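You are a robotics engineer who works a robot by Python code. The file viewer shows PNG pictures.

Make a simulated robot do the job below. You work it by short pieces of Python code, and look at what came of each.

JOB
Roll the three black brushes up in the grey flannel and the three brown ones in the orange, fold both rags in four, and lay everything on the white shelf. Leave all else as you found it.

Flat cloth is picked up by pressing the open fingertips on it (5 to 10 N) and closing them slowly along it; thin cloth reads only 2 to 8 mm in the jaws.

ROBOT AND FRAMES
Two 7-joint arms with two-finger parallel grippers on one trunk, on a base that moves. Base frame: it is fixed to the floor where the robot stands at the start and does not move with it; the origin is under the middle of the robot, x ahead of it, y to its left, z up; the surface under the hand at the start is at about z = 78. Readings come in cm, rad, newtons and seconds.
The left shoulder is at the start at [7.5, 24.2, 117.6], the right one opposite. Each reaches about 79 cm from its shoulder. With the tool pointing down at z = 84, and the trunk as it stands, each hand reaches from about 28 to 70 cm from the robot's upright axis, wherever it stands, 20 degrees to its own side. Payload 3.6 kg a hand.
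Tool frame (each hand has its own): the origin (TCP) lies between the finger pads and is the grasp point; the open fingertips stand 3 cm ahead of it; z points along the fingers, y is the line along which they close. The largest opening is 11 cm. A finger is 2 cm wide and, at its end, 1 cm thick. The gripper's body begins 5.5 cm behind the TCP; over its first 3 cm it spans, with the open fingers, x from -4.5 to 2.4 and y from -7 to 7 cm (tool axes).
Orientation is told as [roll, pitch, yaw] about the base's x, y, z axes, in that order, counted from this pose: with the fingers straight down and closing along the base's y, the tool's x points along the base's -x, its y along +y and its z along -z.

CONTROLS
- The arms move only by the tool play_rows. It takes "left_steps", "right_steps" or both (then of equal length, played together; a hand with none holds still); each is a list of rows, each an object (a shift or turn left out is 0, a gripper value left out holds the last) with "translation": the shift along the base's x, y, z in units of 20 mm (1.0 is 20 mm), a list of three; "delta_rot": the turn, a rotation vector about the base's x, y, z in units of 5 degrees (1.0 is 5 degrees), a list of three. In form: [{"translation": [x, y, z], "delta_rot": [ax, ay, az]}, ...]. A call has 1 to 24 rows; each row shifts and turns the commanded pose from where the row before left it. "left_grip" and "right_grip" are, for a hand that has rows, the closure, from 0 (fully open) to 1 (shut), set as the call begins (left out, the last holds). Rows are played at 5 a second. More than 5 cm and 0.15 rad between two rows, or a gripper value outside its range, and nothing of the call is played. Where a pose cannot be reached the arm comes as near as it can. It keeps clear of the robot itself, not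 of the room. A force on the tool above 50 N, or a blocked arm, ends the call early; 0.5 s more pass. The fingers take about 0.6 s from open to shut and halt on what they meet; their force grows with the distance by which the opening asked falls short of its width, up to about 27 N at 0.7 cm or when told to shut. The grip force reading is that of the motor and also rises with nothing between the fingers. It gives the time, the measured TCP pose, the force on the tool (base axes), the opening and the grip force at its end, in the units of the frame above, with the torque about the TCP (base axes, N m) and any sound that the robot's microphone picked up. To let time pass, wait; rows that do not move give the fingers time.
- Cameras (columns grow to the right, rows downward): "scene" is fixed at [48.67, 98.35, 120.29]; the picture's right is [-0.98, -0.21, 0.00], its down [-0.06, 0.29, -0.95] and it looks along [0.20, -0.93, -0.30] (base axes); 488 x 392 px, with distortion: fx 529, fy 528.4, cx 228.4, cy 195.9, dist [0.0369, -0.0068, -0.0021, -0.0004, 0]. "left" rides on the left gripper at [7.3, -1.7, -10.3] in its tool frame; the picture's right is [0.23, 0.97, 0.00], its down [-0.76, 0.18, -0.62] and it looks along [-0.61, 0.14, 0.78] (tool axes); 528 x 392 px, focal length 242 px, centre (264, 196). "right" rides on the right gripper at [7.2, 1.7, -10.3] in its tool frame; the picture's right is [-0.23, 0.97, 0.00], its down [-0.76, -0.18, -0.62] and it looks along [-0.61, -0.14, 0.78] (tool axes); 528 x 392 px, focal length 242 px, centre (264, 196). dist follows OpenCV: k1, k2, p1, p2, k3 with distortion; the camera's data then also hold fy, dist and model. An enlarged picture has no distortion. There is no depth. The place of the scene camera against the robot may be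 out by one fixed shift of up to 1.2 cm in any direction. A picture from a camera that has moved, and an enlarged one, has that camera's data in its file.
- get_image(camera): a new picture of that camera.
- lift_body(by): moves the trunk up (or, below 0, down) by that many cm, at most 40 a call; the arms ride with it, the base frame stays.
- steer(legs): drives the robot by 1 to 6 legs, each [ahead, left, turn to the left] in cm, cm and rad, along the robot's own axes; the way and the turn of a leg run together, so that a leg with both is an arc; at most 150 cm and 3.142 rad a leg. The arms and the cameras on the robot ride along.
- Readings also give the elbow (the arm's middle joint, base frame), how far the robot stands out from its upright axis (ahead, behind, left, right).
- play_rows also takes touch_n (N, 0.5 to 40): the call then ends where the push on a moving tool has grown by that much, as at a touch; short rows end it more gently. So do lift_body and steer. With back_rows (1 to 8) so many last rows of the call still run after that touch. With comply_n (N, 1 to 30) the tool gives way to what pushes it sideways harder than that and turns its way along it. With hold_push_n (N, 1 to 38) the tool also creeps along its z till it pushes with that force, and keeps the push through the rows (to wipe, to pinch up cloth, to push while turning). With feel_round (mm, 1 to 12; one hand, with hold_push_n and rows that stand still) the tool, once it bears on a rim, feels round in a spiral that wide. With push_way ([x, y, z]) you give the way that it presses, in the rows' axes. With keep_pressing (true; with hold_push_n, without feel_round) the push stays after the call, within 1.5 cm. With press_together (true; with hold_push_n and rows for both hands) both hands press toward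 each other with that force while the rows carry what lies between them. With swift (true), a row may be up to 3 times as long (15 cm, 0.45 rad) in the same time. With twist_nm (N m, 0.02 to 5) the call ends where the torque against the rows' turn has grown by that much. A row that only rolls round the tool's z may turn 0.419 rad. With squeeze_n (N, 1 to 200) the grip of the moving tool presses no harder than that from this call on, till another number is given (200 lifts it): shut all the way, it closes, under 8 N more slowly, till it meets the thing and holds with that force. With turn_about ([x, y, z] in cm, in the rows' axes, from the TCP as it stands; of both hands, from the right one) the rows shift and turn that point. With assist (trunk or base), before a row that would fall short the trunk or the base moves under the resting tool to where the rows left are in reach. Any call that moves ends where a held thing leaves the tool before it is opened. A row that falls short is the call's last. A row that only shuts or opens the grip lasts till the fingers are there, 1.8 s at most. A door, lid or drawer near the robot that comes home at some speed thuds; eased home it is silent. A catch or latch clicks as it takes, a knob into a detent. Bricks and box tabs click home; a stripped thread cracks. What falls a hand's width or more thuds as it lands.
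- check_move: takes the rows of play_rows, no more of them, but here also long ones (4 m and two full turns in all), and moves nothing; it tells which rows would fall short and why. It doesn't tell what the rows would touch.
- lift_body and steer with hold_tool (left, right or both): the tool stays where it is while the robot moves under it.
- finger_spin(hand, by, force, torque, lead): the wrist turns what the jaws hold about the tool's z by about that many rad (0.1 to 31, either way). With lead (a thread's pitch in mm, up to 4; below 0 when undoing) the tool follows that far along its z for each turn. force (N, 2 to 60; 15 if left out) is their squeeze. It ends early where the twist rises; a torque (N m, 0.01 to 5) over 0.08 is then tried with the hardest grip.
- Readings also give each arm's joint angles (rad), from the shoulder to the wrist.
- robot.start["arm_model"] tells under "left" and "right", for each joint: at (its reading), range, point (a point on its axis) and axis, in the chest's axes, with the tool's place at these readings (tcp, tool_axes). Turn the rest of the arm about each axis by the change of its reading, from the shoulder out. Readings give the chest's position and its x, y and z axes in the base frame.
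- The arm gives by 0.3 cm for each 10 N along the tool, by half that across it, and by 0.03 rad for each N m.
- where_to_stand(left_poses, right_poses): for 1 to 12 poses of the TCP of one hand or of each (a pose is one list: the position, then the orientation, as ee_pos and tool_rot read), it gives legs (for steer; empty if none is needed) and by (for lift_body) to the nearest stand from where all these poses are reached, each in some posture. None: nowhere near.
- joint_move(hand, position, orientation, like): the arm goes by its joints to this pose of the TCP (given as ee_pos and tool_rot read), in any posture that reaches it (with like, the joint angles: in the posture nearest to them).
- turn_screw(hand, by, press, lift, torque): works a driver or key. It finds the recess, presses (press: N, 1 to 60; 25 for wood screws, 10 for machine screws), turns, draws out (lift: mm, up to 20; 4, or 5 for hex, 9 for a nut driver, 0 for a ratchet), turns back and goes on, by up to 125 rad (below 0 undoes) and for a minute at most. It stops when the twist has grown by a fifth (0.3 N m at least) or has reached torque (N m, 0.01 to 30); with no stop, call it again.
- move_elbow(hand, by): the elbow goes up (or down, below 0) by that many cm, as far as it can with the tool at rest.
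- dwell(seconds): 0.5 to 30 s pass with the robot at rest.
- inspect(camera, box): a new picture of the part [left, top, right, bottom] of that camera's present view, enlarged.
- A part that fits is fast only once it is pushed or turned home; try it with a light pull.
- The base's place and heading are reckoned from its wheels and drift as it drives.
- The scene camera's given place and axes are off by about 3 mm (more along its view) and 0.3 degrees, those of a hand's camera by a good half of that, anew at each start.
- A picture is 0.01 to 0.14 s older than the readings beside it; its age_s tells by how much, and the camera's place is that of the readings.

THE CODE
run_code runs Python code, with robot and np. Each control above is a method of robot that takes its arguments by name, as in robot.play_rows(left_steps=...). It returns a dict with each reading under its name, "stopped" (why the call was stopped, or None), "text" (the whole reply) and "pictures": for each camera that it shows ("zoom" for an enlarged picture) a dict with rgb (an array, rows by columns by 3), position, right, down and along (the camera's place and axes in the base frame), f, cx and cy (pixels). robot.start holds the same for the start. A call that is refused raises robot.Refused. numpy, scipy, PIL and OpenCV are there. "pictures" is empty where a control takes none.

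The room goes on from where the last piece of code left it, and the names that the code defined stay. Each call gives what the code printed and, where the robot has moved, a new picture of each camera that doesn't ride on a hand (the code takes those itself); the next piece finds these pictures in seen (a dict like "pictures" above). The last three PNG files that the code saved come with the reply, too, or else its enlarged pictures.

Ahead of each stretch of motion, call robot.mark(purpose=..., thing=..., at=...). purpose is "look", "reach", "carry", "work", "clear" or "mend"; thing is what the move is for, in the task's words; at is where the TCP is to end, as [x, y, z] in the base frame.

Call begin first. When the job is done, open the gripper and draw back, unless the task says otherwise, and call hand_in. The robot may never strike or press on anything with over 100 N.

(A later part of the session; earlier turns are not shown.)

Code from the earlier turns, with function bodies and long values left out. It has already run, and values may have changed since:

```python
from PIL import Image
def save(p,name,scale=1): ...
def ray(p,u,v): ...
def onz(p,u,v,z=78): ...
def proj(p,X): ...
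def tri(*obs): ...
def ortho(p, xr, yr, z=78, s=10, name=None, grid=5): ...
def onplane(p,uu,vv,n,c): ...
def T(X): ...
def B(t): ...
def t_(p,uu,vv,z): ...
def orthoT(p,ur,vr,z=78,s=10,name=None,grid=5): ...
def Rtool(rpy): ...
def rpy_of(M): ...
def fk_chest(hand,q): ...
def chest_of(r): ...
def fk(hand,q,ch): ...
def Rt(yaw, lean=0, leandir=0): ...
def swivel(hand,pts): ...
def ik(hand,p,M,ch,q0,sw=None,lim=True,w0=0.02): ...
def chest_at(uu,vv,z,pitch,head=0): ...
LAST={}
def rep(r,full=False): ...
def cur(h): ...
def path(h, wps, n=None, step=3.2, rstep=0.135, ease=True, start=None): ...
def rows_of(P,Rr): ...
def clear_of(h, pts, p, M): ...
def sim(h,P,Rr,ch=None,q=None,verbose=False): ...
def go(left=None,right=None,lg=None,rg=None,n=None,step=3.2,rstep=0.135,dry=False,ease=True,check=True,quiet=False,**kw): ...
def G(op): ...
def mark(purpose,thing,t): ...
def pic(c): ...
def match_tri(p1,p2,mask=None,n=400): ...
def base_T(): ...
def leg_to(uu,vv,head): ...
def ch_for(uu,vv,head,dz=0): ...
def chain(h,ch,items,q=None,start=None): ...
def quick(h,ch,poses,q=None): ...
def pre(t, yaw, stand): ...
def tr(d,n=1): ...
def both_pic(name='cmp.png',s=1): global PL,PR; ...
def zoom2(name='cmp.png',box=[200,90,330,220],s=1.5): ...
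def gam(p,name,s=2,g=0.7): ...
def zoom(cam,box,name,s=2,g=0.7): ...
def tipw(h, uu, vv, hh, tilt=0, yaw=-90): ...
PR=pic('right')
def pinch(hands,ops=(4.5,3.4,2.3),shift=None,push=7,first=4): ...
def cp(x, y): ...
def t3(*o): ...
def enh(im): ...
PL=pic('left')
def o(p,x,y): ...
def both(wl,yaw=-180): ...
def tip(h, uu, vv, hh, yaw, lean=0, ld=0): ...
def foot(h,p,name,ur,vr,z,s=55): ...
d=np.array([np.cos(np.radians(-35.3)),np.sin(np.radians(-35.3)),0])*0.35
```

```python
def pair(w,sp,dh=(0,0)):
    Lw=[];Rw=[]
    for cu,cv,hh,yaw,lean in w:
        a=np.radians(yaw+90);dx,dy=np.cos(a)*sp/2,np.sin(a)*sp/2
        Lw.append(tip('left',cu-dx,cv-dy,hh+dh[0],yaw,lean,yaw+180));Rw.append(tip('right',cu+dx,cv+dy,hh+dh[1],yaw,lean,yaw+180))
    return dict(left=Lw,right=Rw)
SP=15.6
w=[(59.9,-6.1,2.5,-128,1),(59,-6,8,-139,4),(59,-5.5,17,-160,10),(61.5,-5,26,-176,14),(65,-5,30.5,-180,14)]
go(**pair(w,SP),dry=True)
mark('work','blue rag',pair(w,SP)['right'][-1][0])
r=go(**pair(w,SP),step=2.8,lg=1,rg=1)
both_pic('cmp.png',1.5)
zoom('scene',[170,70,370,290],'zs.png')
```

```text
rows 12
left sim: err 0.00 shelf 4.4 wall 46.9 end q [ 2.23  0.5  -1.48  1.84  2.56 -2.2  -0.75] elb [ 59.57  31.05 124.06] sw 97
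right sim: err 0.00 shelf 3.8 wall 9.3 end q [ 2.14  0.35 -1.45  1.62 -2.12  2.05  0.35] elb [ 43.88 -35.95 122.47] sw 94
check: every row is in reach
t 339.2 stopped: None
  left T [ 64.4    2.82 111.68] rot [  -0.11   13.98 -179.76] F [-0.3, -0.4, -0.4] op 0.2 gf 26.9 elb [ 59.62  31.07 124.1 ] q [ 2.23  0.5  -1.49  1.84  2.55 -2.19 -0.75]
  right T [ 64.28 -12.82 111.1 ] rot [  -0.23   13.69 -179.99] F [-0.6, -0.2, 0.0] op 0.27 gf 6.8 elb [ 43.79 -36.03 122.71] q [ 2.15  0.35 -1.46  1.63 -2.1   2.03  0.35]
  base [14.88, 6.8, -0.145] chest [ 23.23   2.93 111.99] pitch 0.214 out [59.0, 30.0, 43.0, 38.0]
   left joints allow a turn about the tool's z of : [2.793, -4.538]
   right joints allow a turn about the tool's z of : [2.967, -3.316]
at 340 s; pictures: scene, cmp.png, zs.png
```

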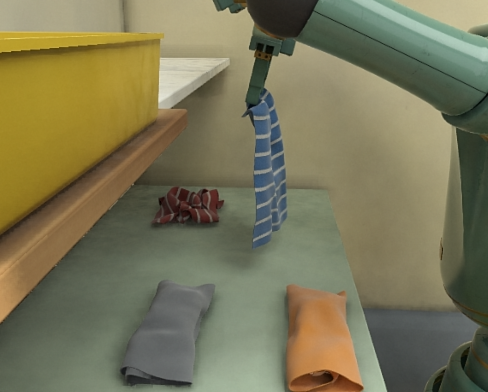

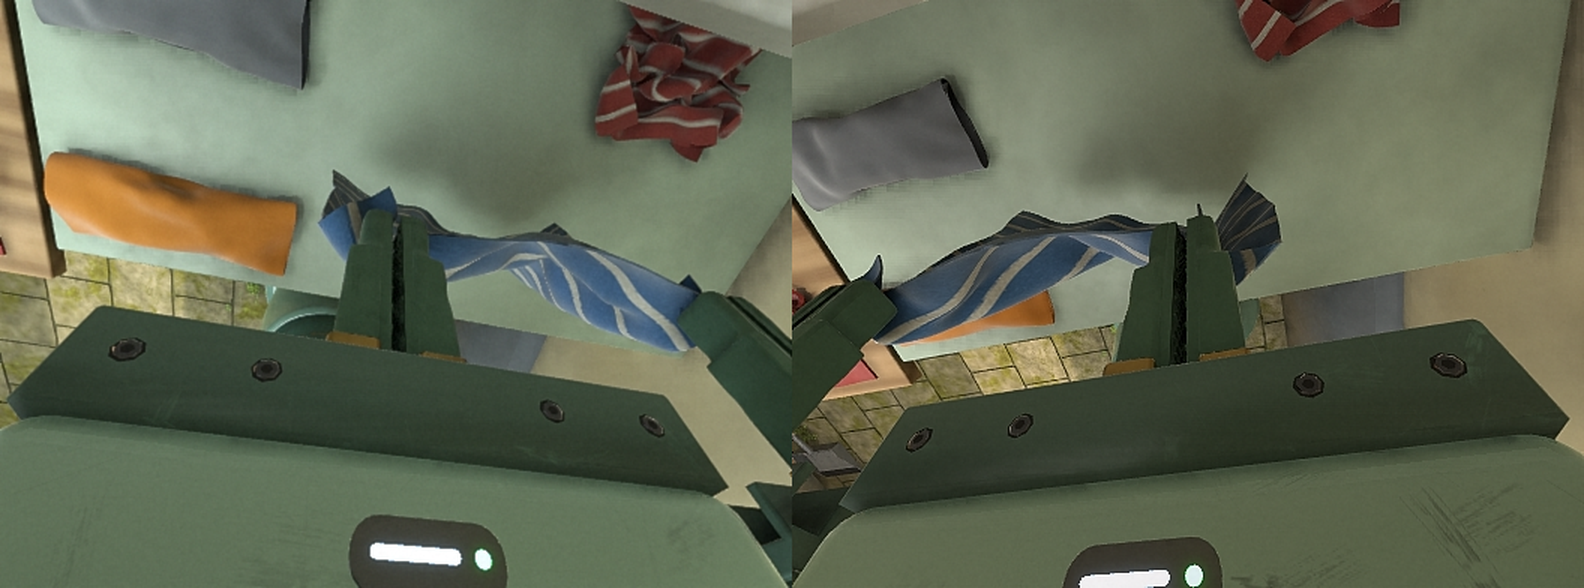

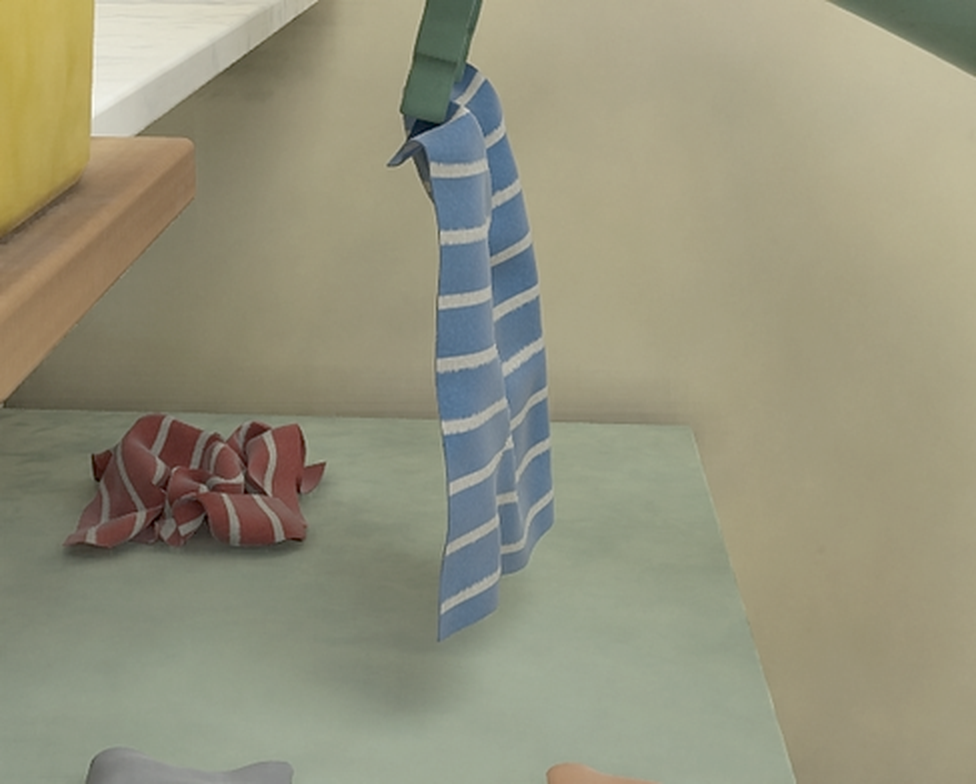

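```python
ZS=robot.inspect(camera='scene',box=[170,70,370,290])['pictures']['zoom']
print('BL',t3(o(ZS,439,640),(PL,333/1.5,171/1.5)),t3((PL,333/1.5,171/1.5),(PR,228/1.5,212/1.5)))
print('BR',t3((PL,555/1.5,224/1.5),(PR,454/1.5,173/1.5)))
for h,p in (('left',PL),('right',PR)):
    P,M=cur(h);print(h,T(P+M[:,2]*3))
orthoT(PL,(52,76),(-24,14),81.5,22,'o1.png',2)
orthoT(PR,(52,76),(-24,14),81.0,22,'o2.png',2)
```

```text
BL (array([63.6 ,  7.78, 84.  ]), [0.21, 0.21]) (array([64.25,  7.78, 83.98]), [0.43, 0.43])
BR (array([ 63.7 , -16.96,  84.62]), [0.06, 0.06])
left [ 65.13   2.83 108.77]
right [ 64.99 -12.8  108.19]
at 342 s; pictures: o1.png, o2.png
```

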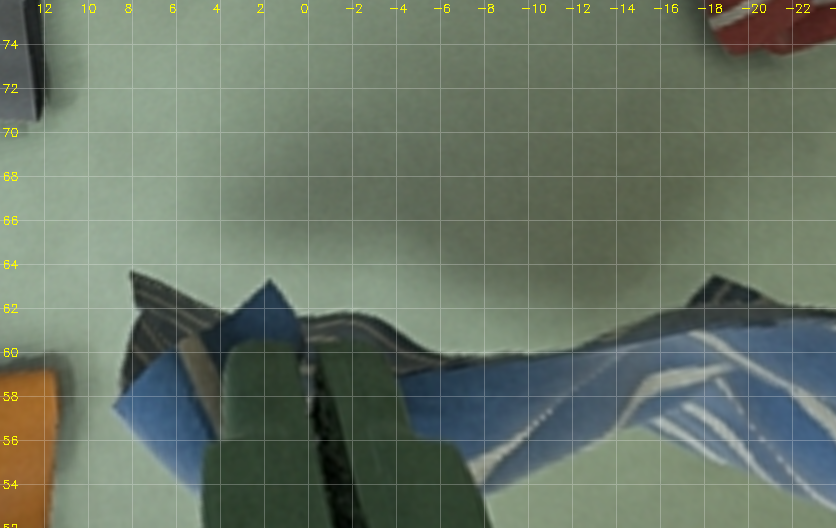

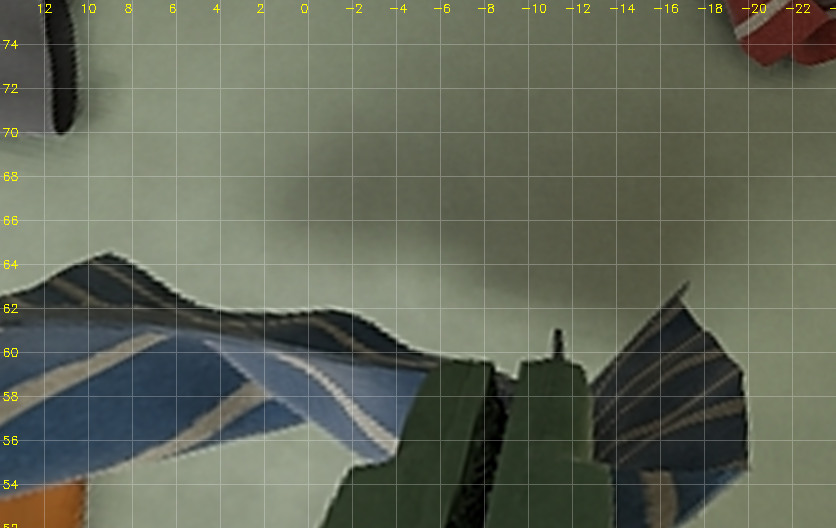

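```python
w=[(68.6,-5,27.5,-180,22),(67.3,-5,24.4,-180,23),(60,-5,21.5,-180,17),(53.5,-5,17,-180,11),(49.8,-5,13.2,-180,7),(51.2,-5,11.0,-180,5)]
go(**pair(w,SP),dry=2,step=2.0)
```

```text
rows 17
[ 64.4    2.82 111.68] [ 2.23  0.5  -1.49  1.84  2.55 -2.19 -0.75] elb [ 59.62  31.08 124.08] sw 97 e 0.00 shelf 7.9 wall 50.3
[ 65.58   2.82 111.12] [ 2.2   0.51 -1.49  1.84  2.49 -2.19 -0.77] elb [ 59.92  31.08 123.37] sw 96 e 0.00 shelf 7.2 wall 50.3
[ 67.14   2.8  109.84] [ 2.15  0.51 -1.48  1.86  2.38 -2.18 -0.78] elb [ 60.42  31.16 122.05] sw 95 e 0.00 shelf 5.9 wall 50.3
[ 67.41   2.8  108.32] [ 2.11  0.52 -1.49  1.91  2.29 -2.16 -0.76] elb [ 60.75  31.32 120.99] sw 94 e 0.00 shelf 4.8 wall 50.3
[ 66.62   2.8  106.39] [ 2.08  0.53 -1.5   1.97  2.24 -2.14 -0.72] elb [ 61.01  31.44 120.05] sw 94 e 0.00 shelf 3.5 wall 50.3
[ 65.49   2.8  105.21] [ 2.07  0.53 -1.51  2.01  2.23 -2.12 -0.69] elb [ 61.11  31.44 119.69] sw 95 e 0.00 shelf 3.3 wall 50.3
[ 63.82   2.8  104.49] [ 2.07  0.53 -1.52  2.05  2.25 -2.11 -0.65] elb [ 61.1   31.36 119.78] sw 96 e 0.00 shelf 4.0 wall 50.3
[ 61.84   2.8  103.9 ] [ 2.08  0.52 -1.53  2.1   2.28 -2.09 -0.6 ] elb [ 61.06  31.17 120.07] sw 97 e 0.00 shelf 5.2 wall 50.3
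[ 59.87   2.8  103.26] [ 2.09  0.51 -1.54  2.15  2.3  -2.07 -0.55] elb [ 61.05  30.88 120.27] sw 98 e 0.00 shelf 6.6 wall 50.3
[ 58.18   2.8  102.4 ] [ 2.09  0.5  -1.54  2.19  2.31 -2.04 -0.51] elb [ 61.14  30.55 120.17] sw 98 e 0.00 shelf 7.7 wall 50.3
[ 56.57   2.8  101.37] [ 2.07  0.49 -1.55  2.23  2.31 -2.02 -0.47] elb [ 61.28  30.14 119.87] sw 98 e 0.00 shelf 7.5 wall 50.3
[ 55.01   2.8  100.23] [ 2.06  0.47 -1.56  2.26  2.3  -1.99 -0.44] elb [ 61.47  29.66 119.41] sw 98 e 0.00 shelf 7.1 wall 50.3
[53.52  2.8  99.01] [ 2.03  0.46 -1.57  2.3   2.28 -1.96 -0.4 ] elb [ 61.69  29.12 118.79] sw 98 e 0.00 shelf 6.7 wall 50.3
[52.    2.8  97.74] [ 2.01  0.44 -1.58  2.33  2.26 -1.94 -0.36] elb [ 61.92  28.48 118.08] sw 98 e 0.00 shelf 6.1 wall 50.3
[50.35  2.8  96.35] [ 1.98  0.41 -1.6   2.36  2.23 -1.91 -0.32] elb [ 62.14  27.68 117.23] sw 98 e 0.00 shelf 5.6 wall 50.3
[49.45  2.8  94.89] [ 1.94  0.4  -1.61  2.38  2.19 -1.89 -0.3 ] elb [ 62.37  27.28 115.97] sw 97 e 0.00 shelf 5.0 wall 50.3
[50.11  2.8  93.35] [ 1.88  0.42 -1.63  2.35  2.14 -1.89 -0.34] elb [ 62.53  27.88 114.19] sw 95 e 0.00 shelf 4.5 wall 50.3
[50.94  2.8  92.54] [ 1.85  0.44 -1.63  2.33  2.12 -1.89 -0.38] elb [ 62.56  28.47 113.18] sw 94 e 0.00 shelf 4.4 wall 50.3
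left sim: err 0.00 shelf 3.3 wall 50.3 end q [ 1.85  0.44 -1.63  2.33  2.12 -1.89 -0.38] elb [ 62.56  28.47 113.18] sw 94
[ 64.28 -12.82 111.1 ] [ 2.15  0.35 -1.46  1.62 -2.1   2.03  0.35] elb [ 43.83 -36.04 122.65] sw 95 e 0.00 shelf 7.3 wall 12.5
[ 65.47 -12.81 110.54] [ 2.13  0.34 -1.47  1.61 -2.12  2.    0.36] elb [ 44.14 -35.87 122.17] sw 94 e 0.00 shelf 6.6 wall 12.6
[ 67.07 -12.8  109.26] [ 2.09  0.34 -1.47  1.62 -2.18  1.93  0.4 ] elb [ 44.52 -35.94 121.07] sw 94 e 0.00 shelf 5.4 wall 12.6
[ 67.44 -12.8  107.76] [ 2.06  0.36 -1.47  1.67 -2.24  1.88  0.46] elb [ 44.59 -36.5  119.92] sw 93 e 0.00 shelf 4.2 wall 12.0
[ 66.7  -12.8  105.82] [ 2.02  0.38 -1.48  1.74 -2.27  1.85  0.52] elb [ 44.5  -37.21 118.75] sw 92 e 0.00 shelf 3.0 wall 11.3
[ 65.58 -12.8  104.57] [ 2.    0.4  -1.48  1.8  -2.28  1.85  0.56] elb [ 44.31 -37.77 118.09] sw 92 e 0.00 shelf 2.9 wall 10.7
[ 63.94 -12.8  103.82] [ 1.99  0.42 -1.48  1.86 -2.28  1.87  0.58] elb [ 44.03 -38.3  117.82] sw 92 e 0.00 shelf 3.6 wall 10.2
[ 61.95 -12.8  103.23] [ 1.98  0.45 -1.48  1.93 -2.27  1.89  0.62] elb [ 43.66 -38.89 117.63] sw 92 e 0.00 shelf 4.9 wall 9.6
[ 59.96 -12.8  102.6 ] [ 1.98  0.47 -1.48  2.   -2.25  1.91  0.65] elb [ 43.32 -39.42 117.37] sw 92 e 0.00 shelf 6.4 wall 9.1
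[ 58.25 -12.8  101.74] [ 1.96  0.48 -1.47  2.05 -2.25  1.93  0.68] elb [ 43.1  -39.85 116.94] sw 92 e 0.00 shelf 7.6 wall 8.7
[ 56.63 -12.8  100.71] [ 1.94  0.5  -1.48  2.1  -2.24  1.94  0.72] elb [ 42.93 -40.21 116.37] sw 91 e 0.00 shelf 8.9 wall 8.3
[ 55.06 -12.8   99.56] [ 1.92  0.51 -1.48  2.15 -2.24  1.94  0.75] elb [ 42.79 -40.53 115.7 ] sw 91 e 0.00 shelf 10.2 wall 8.0
[ 53.56 -12.8   98.34] [ 1.9   0.52 -1.49  2.2  -2.25  1.94  0.78] elb [ 42.68 -40.8  114.94] sw 91 e 0.00 shelf 11.4 wall 7.7
[ 52.04 -12.8   97.07] [ 1.87  0.53 -1.5   2.25 -2.25  1.95  0.82] elb [ 42.58 -41.05 114.12] sw 90 e 0.00 shelf 12.8 wall 7.5
[ 50.37 -12.8   95.68] [ 1.84  0.54 -1.51  2.29 -2.27  1.94  0.86] elb [ 42.47 -41.27 113.18] sw 90 e 0.00 shelf 14.5 wall 7.2
[ 49.45 -12.8   94.2 ] [ 1.8   0.54 -1.53  2.31 -2.28  1.94  0.88] elb [ 42.44 -41.36 112.2 ] sw 89 e 0.00 shelf 15.6 wall 7.1
[ 50.1  -12.8   92.65] [ 1.77  0.53 -1.56  2.27 -2.29  1.91  0.86] elb [ 42.59 -41.19 111.27] sw 89 e 0.00 shelf 15.3 wall 7.3
[ 50.94 -12.8   91.84] [ 1.76  0.52 -1.57  2.23 -2.3   1.9   0.84] elb [ 42.75 -41.   110.82] sw 89 e 0.00 shelf 14.8 wall 7.5
right sim: err 0.00 shelf 2.9 wall 7.1 end q [ 1.76  0.52 -1.57  2.23 -2.3   1.9   0.84] elb [ 42.75 -41.   110.82] sw 89
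check: every row is in reach
at 342 s; pictures: scene
```

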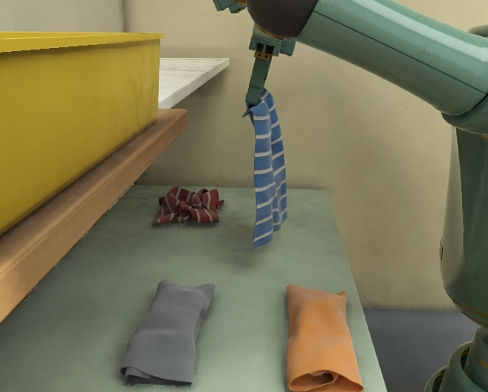

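```python
mark('work','blue rag',pair(w,SP)['right'][-1][0])
r=go(**pair(w,SP),step=1.9)
both_pic('cmp.png',1.5)
ZS=zoom('scene',[220,160,370,300],'zs.png')
PS=pic('scene')
orthoT(PL,(44,70),(-24,14),78.4,22,'o1.png',1)
```

```text
t 346.5 stopped: None
  left T [50.88  2.81 92.59] rot [   0.06    5.21 -179.88] F [-0.5, 0.1, 0.0] op 0.2 gf 26.5 elb [ 62.52  28.44 113.49] q [ 1.86  0.44 -1.64  2.33  2.12 -1.88 -0.38]
  right T [ 50.86 -12.77  91.79] rot [   0.23    5.21 -179.94] F [-0.4, -0.4, 0.0] op 0.27 gf 6.8 elb [ 42.73 -40.95 110.81] q [ 1.76  0.52 -1.57  2.24 -2.31  1.9   0.84]
  base [14.88, 6.8, -0.145] chest [ 23.19   2.93 112.03] pitch 0.214 out [48.0, 30.0, 41.0, 43.0]
   left joints allow a turn about the tool's z of : [3.142, -4.712]
   right joints allow a turn about the tool's z of : [2.618, -4.014]
at 347 s; pictures: scene, cmp.png, zs.png, o1.png
```

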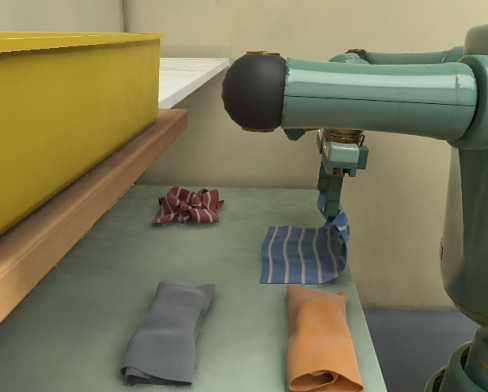

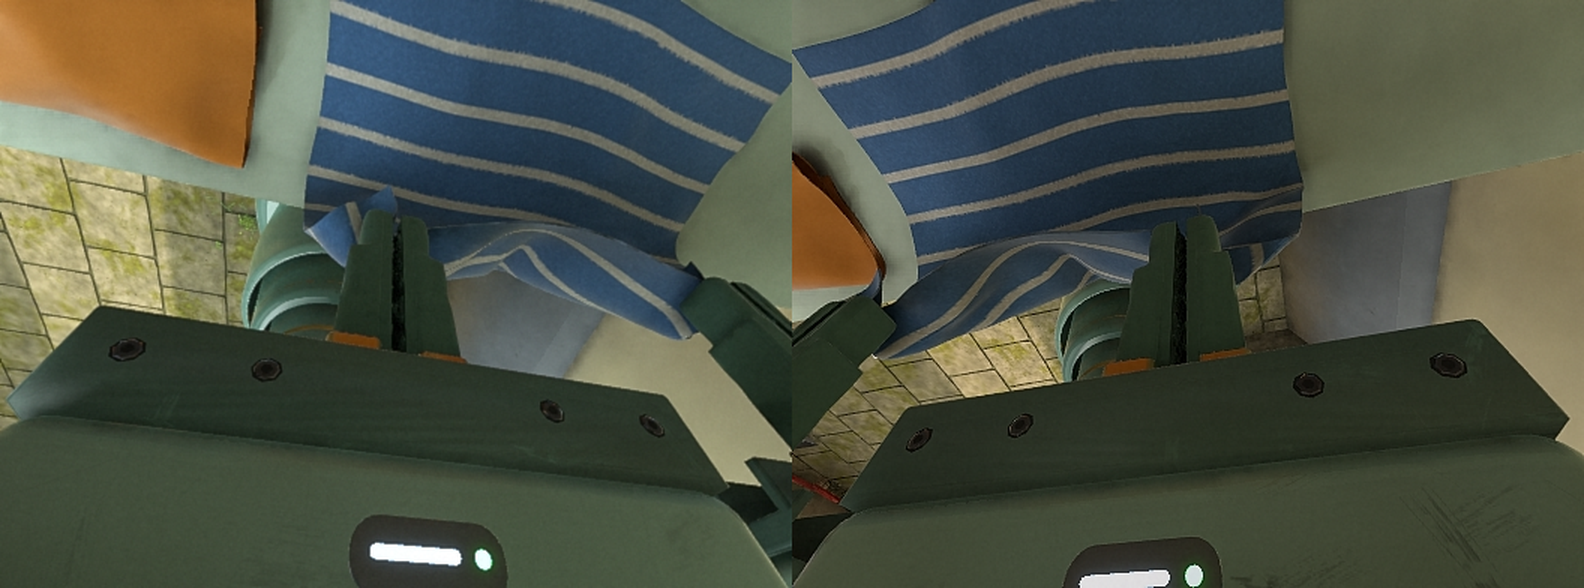

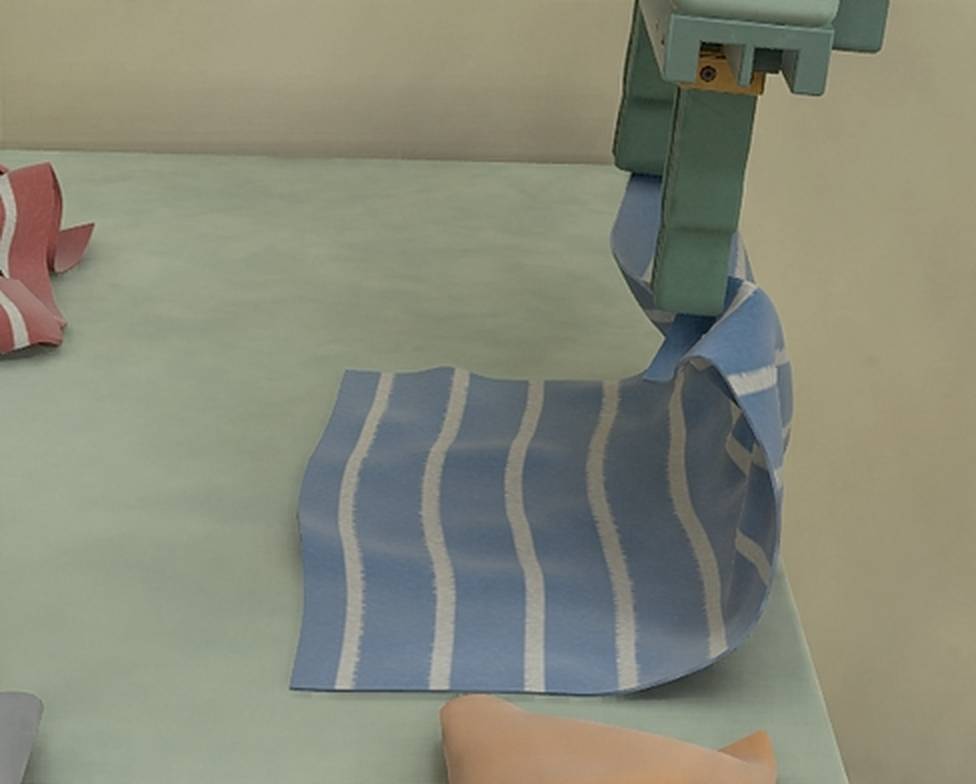

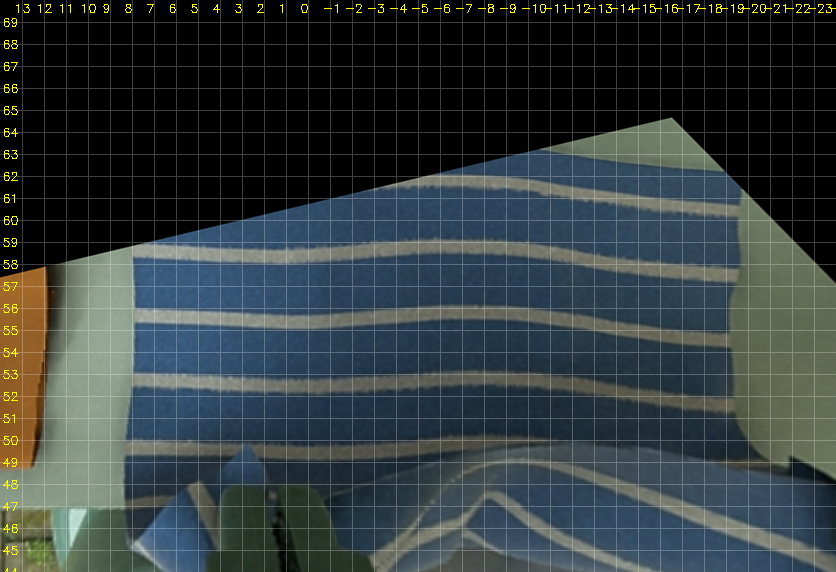

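```python
w=[(55.8,-5.2,9.8,-180,3),(60.2,-5.45,6,-181,1),(62.5,-5.55,2.2,-181.5,0)]
go(**pair(w,SP),dry=True,step=2.0)
mark('work','blue rag',pair(w,SP)['right'][-1][0])
r=go(**pair(w,SP),step=1.7)
both_pic('cmp.png',1.5)
ZS=zoom('scene',[230,190,360,300],'zs.png')
orthoT(PL,(52,68),(-12,12),78.4,35,'o1.png',1)
orthoT(PR,(52,68),(-24,0),77.85,35,'o2.png',1)
Image.fromarray(np.hstack([np.array(Image.open('o1.png').convert('RGB')),np.array(Image.open('o2.png').convert('RGB'))])).save('o12.png')
Image.open('zs.png').save('zs2.png');Image.open('cmp.png').save('cmp2.png');Image.open('o12.png').save('o13.png')
```

```text
rows 9
left sim: err 0.00 shelf 4.5 wall 49.8 end q [ 1.55  0.52 -1.58  1.88  1.92 -1.84 -0.96] elb [ 61.49  31.08 104.97] sw 85
right sim: err 0.00 shelf 9.4 wall 7.6 end q [ 1.62  0.35 -1.65  1.64 -2.27  1.73  0.53] elb [ 45.36 -36.44 106.28] sw 89
check: every row is in reach
t 349.2 stopped: None
  left T [62.64  2.22 83.75] rot [  -0.11    0.06 -181.65] F [-0.5, -0.2, 0.5] op 0.2 gf 27.4 elb [ 61.54  31.06 104.7 ] q [ 1.55  0.52 -1.56  1.89  1.92 -1.85 -0.95]
  right T [ 62.27 -13.35  83.05] rot [  -0.17    0.11 -181.37] F [-0.4, -0.3, 0.2] op 0.27 gf 7.0 elb [ 45.36 -36.62 106.3 ] q [ 1.62  0.36 -1.66  1.65 -2.27  1.73  0.54]
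  base [14.88, 6.8, -0.145] chest [ 23.25   2.91 111.91] pitch 0.215 out [60.0, 30.0, 43.0, 38.0]
   left joints allow a turn about the tool's z of : [2.443, -4.363]
   right joints allow a turn about the tool's z of : [2.793, -3.665]
at 349 s; pictures: scene, zs2.png, cmp2.png, o13.png
```

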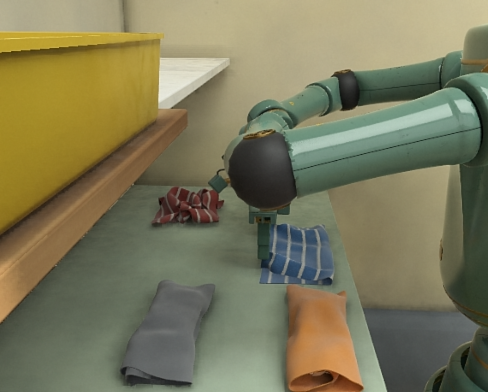

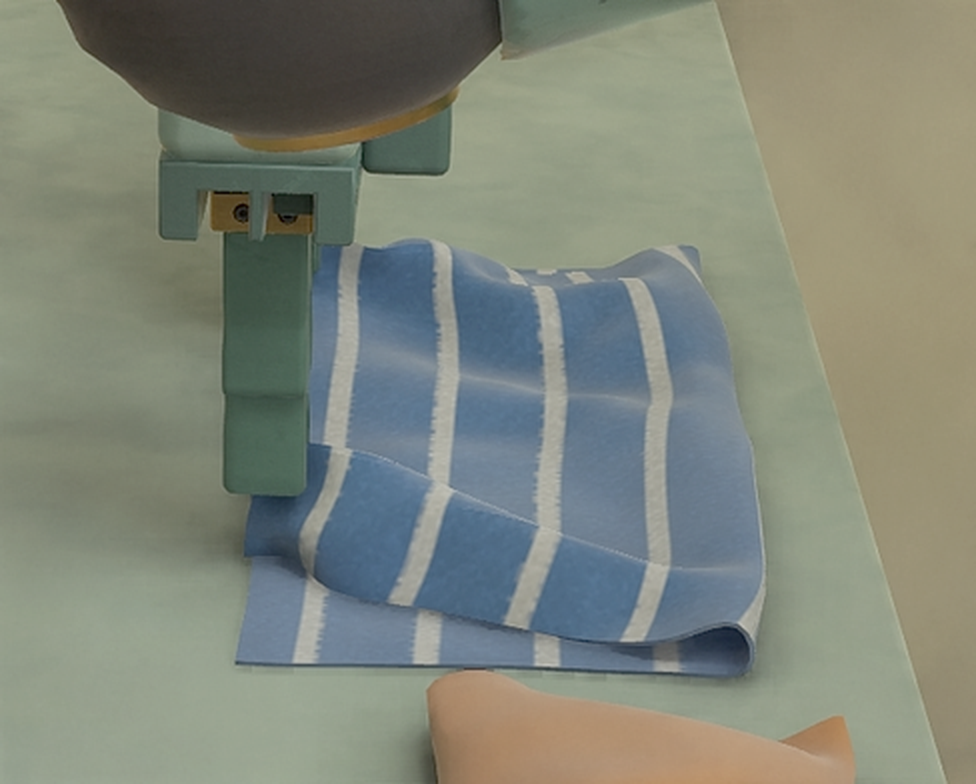

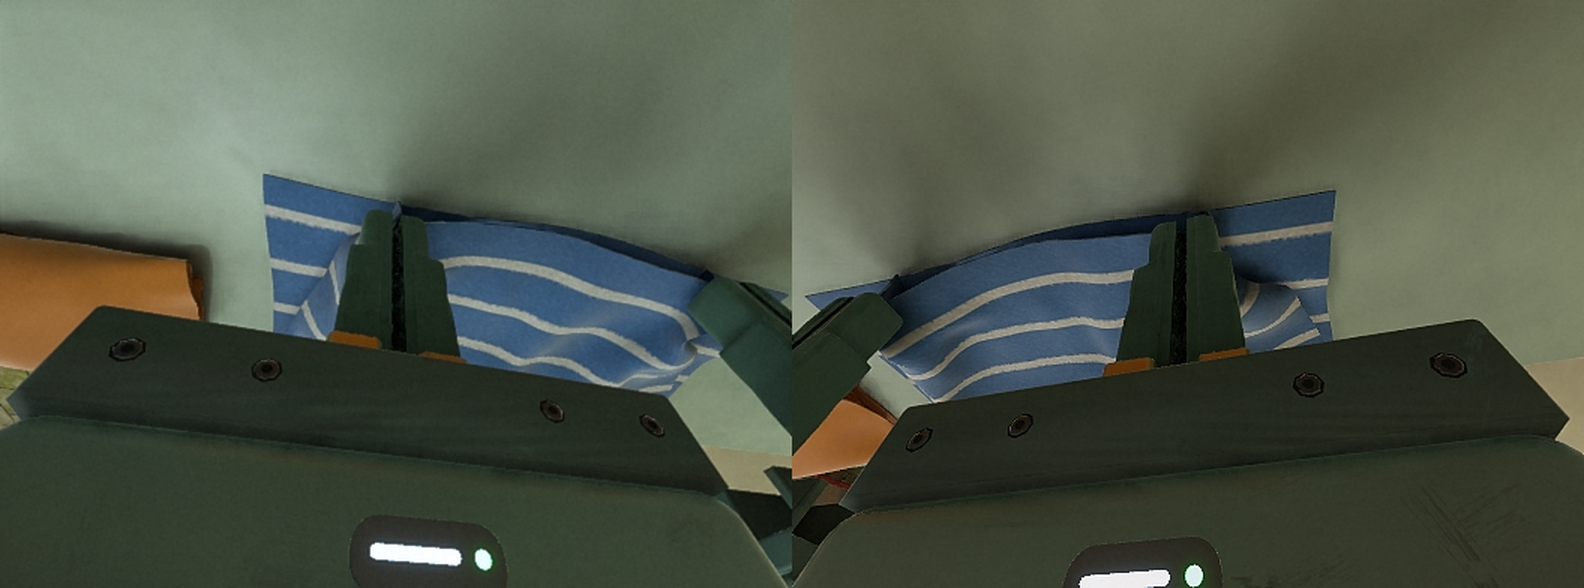

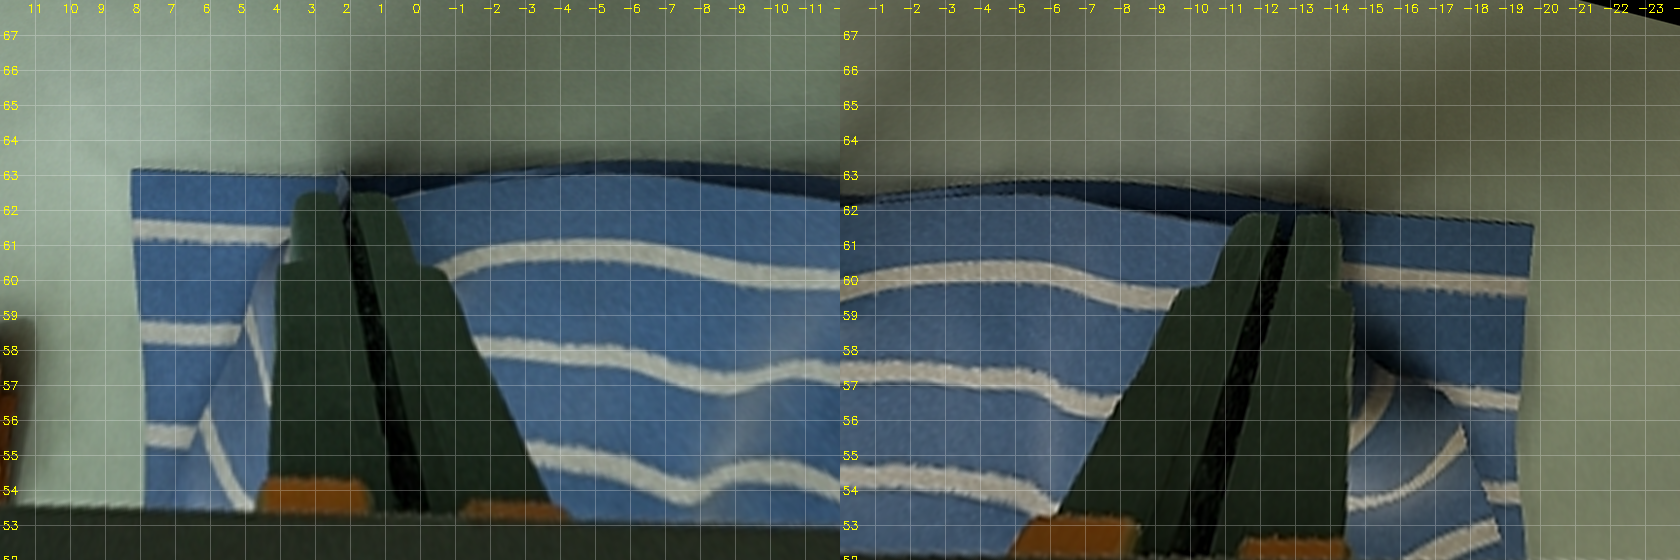

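```python
Lw=[tip('left',62,2.6,4.2,-176),tip('left',56,3,7,-120),tip('left',50.5,-1,6.5,-55,3,0),tip('left',49.6,-5.7,4,0,5,0)]
Rw=[tip('right',62.3,-13.6,4.2,-181),tip('right',63.5,-13,5.5,-181),tip('right',64.5,-10,5.3,-181,-2,0),tip('right',63.0,-5.7,4,-181,-5,0)]
go(left=Lw,right=Rw,dry=True)
for sp,ln in [(12,5),(12,3),(11,5),(11,7),(10.5,8)]:
    print(sp,ln)
    go(left=Lw+[tip('left',56.2-sp/2,-5.7,0,0,ln,0)],right=Rw+[tip('right',56.2+sp/2,-5.7,0,-181,-ln,0)],dry=True)
```

```text
rows 25
left sim: err 0.00 shelf 4.5 wall 41.8 end q [ 2.01  0.05 -1.99  2.05  1.9  -1.38  2.64] elb [ 60.87  16.71 117.18] sw 114
right sim: err 0.00 shelf 5.2 wall 11.7 end q [ 1.65  0.1  -1.65  1.43 -2.19  1.82  0.51] elb [ 48.6  -29.37 107.15] sw 89
check: every row is in reach
12 5
rows 26
left sim: err 0.00 shelf 4.5 wall 41.8 end q [ 1.92  0.04 -2.05  2.    1.79 -1.34  2.63] elb [ 61.16  16.3  114.16] sw 113
right sim: err 0.00 shelf 5.2 wall 11.7 end q [ 1.58  0.11 -1.67  1.42 -2.23  1.76  0.54] elb [ 48.14 -29.33 104.67] sw 88
check: every row is in reach
12 3
rows 26
left sim: err 0.00 shelf 4.5 wall 41.8 end q [ 1.9   0.06 -2.04  1.99  1.81 -1.33  2.58] elb [ 61.36  16.87 113.81] sw 112
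right sim: err 0.00 shelf 5.2 wall 11.7 end q [ 1.57  0.12 -1.67  1.46 -2.26  1.74  0.58] elb [ 48.   -29.77 104.61] sw 88
check: every row is in reach
11 5
rows 26
left sim: err 0.00 shelf 4.5 wall 41.8 end q [ 1.91  0.05 -2.05  1.99  1.79 -1.34  2.61] elb [ 61.25  16.57 114.12] sw 113
right sim: err 0.00 shelf 5.2 wall 11.7 end q [ 1.57  0.12 -1.67  1.45 -2.23  1.76  0.56] elb [ 48.04 -29.61 104.62] sw 88
check: every row is in reach
11 7
rows 26
left sim: err 0.00 shelf 4.5 wall 41.8 end q [ 1.93  0.03 -2.07  2.    1.76 -1.35  2.66] elb [ 61.04  15.99 114.45] sw 114
right sim: err 0.00 shelf 5.2 wall 11.7 end q [ 1.58  0.1  -1.67  1.41 -2.2   1.78  0.52] elb [ 48.19 -29.17 104.67] sw 88
check: every row is in reach
10.5 8
rows 26
left sim: err 0.00 shelf 4.5 wall 41.8 end q [ 1.93  0.02 -2.07  2.01  1.75 -1.36  2.67] elb [ 60.97  15.83 114.58] sw 114
right sim: err 0.00 shelf 5.2 wall 11.7 end q [ 1.58  0.1  -1.68  1.4  -2.19  1.79  0.51] elb [ 48.21 -29.08 104.67] sw 88
check: every row is in reach
at 349 s; pictures: scene
```

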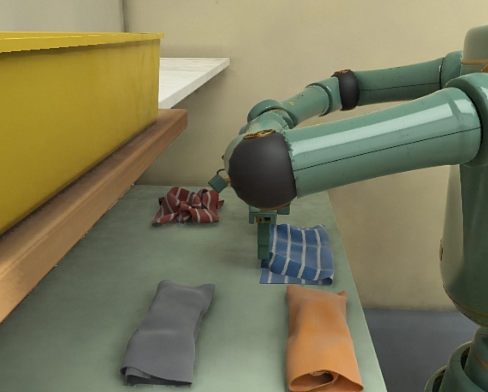

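```python
go(left=Lw+[tip('left',53.2,-5.7,0,0,0,0)],right=Rw+[tip('right',59.2,-5.7,0,-181,0,0)],dry=True)
mark('clear','blue rag',Rw[0][0])
r=go(left=[tip('left',62.8,2.5,2.3,-181.5),tip('left',62.6,3.0,4.4,-179)],right=[tip('right',62.4,-13.6,2.3,-181.4),tip('right',62.5,-14.0,4.4,-181)],n=4,lg=G(5.6),rg=G(5.6))
both_pic('cmp.png',1.5)
ZS=zoom('scene',[230,190,360,300],'zs.png')
```

```text
rows 27
left sim: err 0.00 shelf 4.5 wall 41.8 end q [ 1.87  0.13 -2.02  1.9   1.89 -1.34  2.4 ] elb [ 61.96  18.95 112.93] sw 110
right sim: err 0.00 shelf 5.2 wall 11.7 end q [ 1.56  0.19 -1.68  1.66 -2.34  1.73  0.72] elb [ 47.25 -31.7  104.24] sw 87
check: left hand would fall short: row 13, 14 (row 13: the arm would meet the other arm; short by 1.5 cm and 0.035 rad; another posture of the arm reaches the last pose; with assist the robot looks for a place from which the rows are in reach)
t 350.5 stopped: None
  left T [62.61  2.97 85.92] rot [  -0.11    0.   -179.13] F [-0.2, -0.1, 0.5] op 5.58 gf 0.0 elb [ 61.72  31.83 106.3 ] q [ 1.6   0.55 -1.56  1.93  1.99 -1.87 -0.89]
  right T [ 62.5  -13.97  85.22] rot [   0.17    0.11 -181.37] F [-0.5, -0.4, 0.0] op 5.64 gf 0.1 elb [ 45.3  -37.01 107.8 ] q [ 1.67  0.37 -1.65  1.66 -2.24  1.76  0.52]
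  base [14.88, 6.8, -0.145] chest [ 23.25   2.9  111.91] pitch 0.215 out [60.0, 30.0, 44.0, 39.0]
   left joints allow a turn about the tool's z of : [2.443, -4.363]
   right joints allow a turn about the tool's z of : [2.793, -3.665]
at 350 s; pictures: scene, cmp.png, zs.png
```

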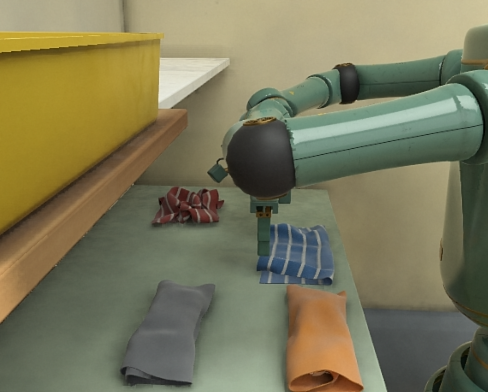

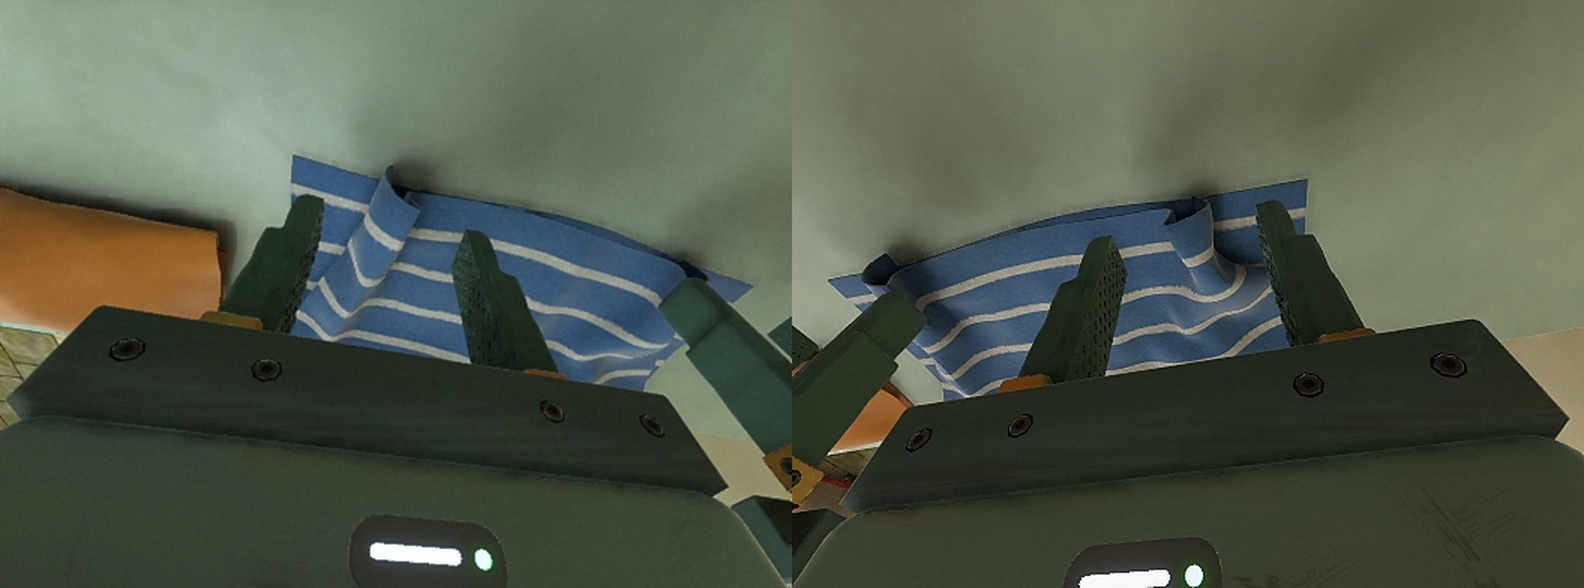

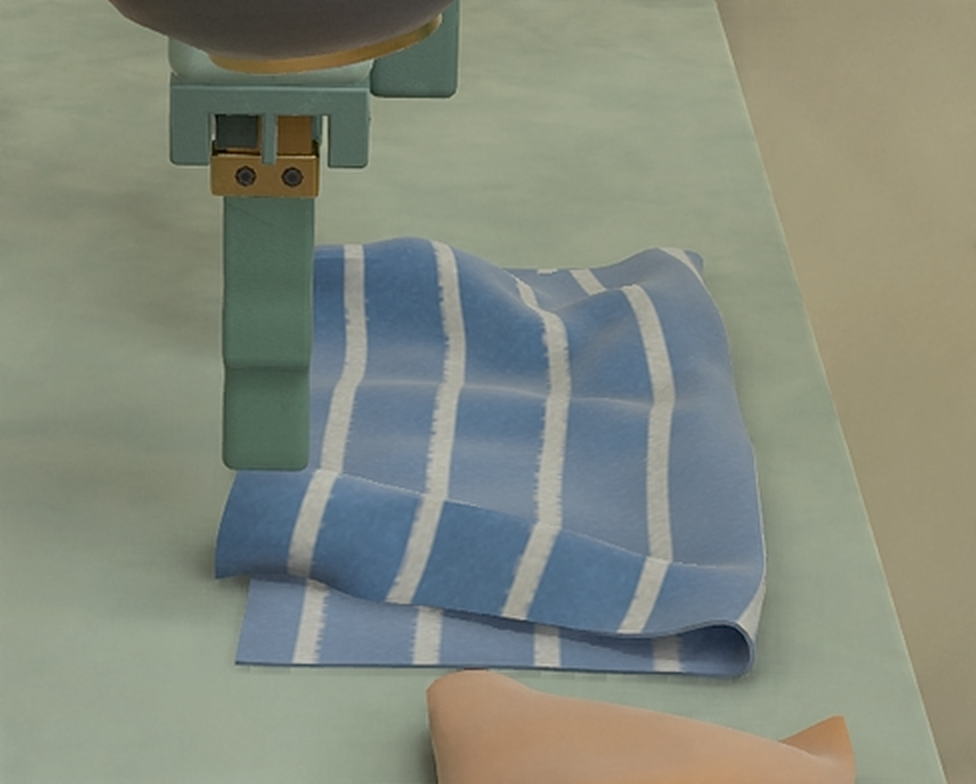

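```python
Lw=[tip('left',56,3,7,-120),tip('left',50.5,-1,6.5,-55,3,0),tip('left',49.8,-5.7,4,0,3,0)]
Rw=[tip('right',63.5,-13,5.5,-181),tip('right',64.5,-10,5.3,-181,-2,0),tip('right',62.8,-5.7,4,-181,-3,0)]
go(left=Lw,right=Rw,dry=True)
mark('reach','blue rag',Rw[-1][0])
r=go(left=Lw,right=Rw,rstep=0.145)
both_pic('cmp.png',1.5)
foot('left',PL,'o1.png',(45,60),(-22,11),78.5,s=36)
foot('right',PR,'o2.png',(54,69),(-22,11),77.95,s=36)
```

```text
rows 25
left sim: err 0.00 shelf 4.4 wall 41.8 end q [ 2.    0.07 -1.98  2.04  1.93 -1.36  2.58] elb [ 61.11  17.31 116.9 ] sw 113
right sim: err 0.00 shelf 5.3 wall 11.5 end q [ 1.65  0.12 -1.64  1.48 -2.21  1.8   0.55] elb [ 48.44 -29.92 107.08] sw 89
check: every row is in reach
t 355.5 stopped: None
  left T [49.67 -5.65 85.55] rot [ 0.29 -3.21  0.32] F [-0.2, 0.1, 0.3] op 5.58 gf 0.2 elb [ 61.    17.22 117.09] q [ 2.    0.07 -1.99  2.04  1.93 -1.37  2.59]
  right T [62.98 -5.73 84.89] rot [   0.11   -2.86 -180.85] F [0.0, 0.0, -0.2] op 5.64 gf 0.0 elb [ 48.35 -29.91 106.82] q [ 1.64  0.12 -1.63  1.48 -2.24  1.82  0.54]
  base [14.88, 6.8, -0.145] chest [ 23.25   2.91 111.93] pitch 0.215 out [59.0, 30.0, 31.0, 31.0]
   left joints allow a turn about the tool's z of : [6.109, -1.047]
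   right joints allow a turn about the tool's z of : [2.793, -3.665]
at 355 s; pictures: scene, cmp.png, o1.png, o2.png
```

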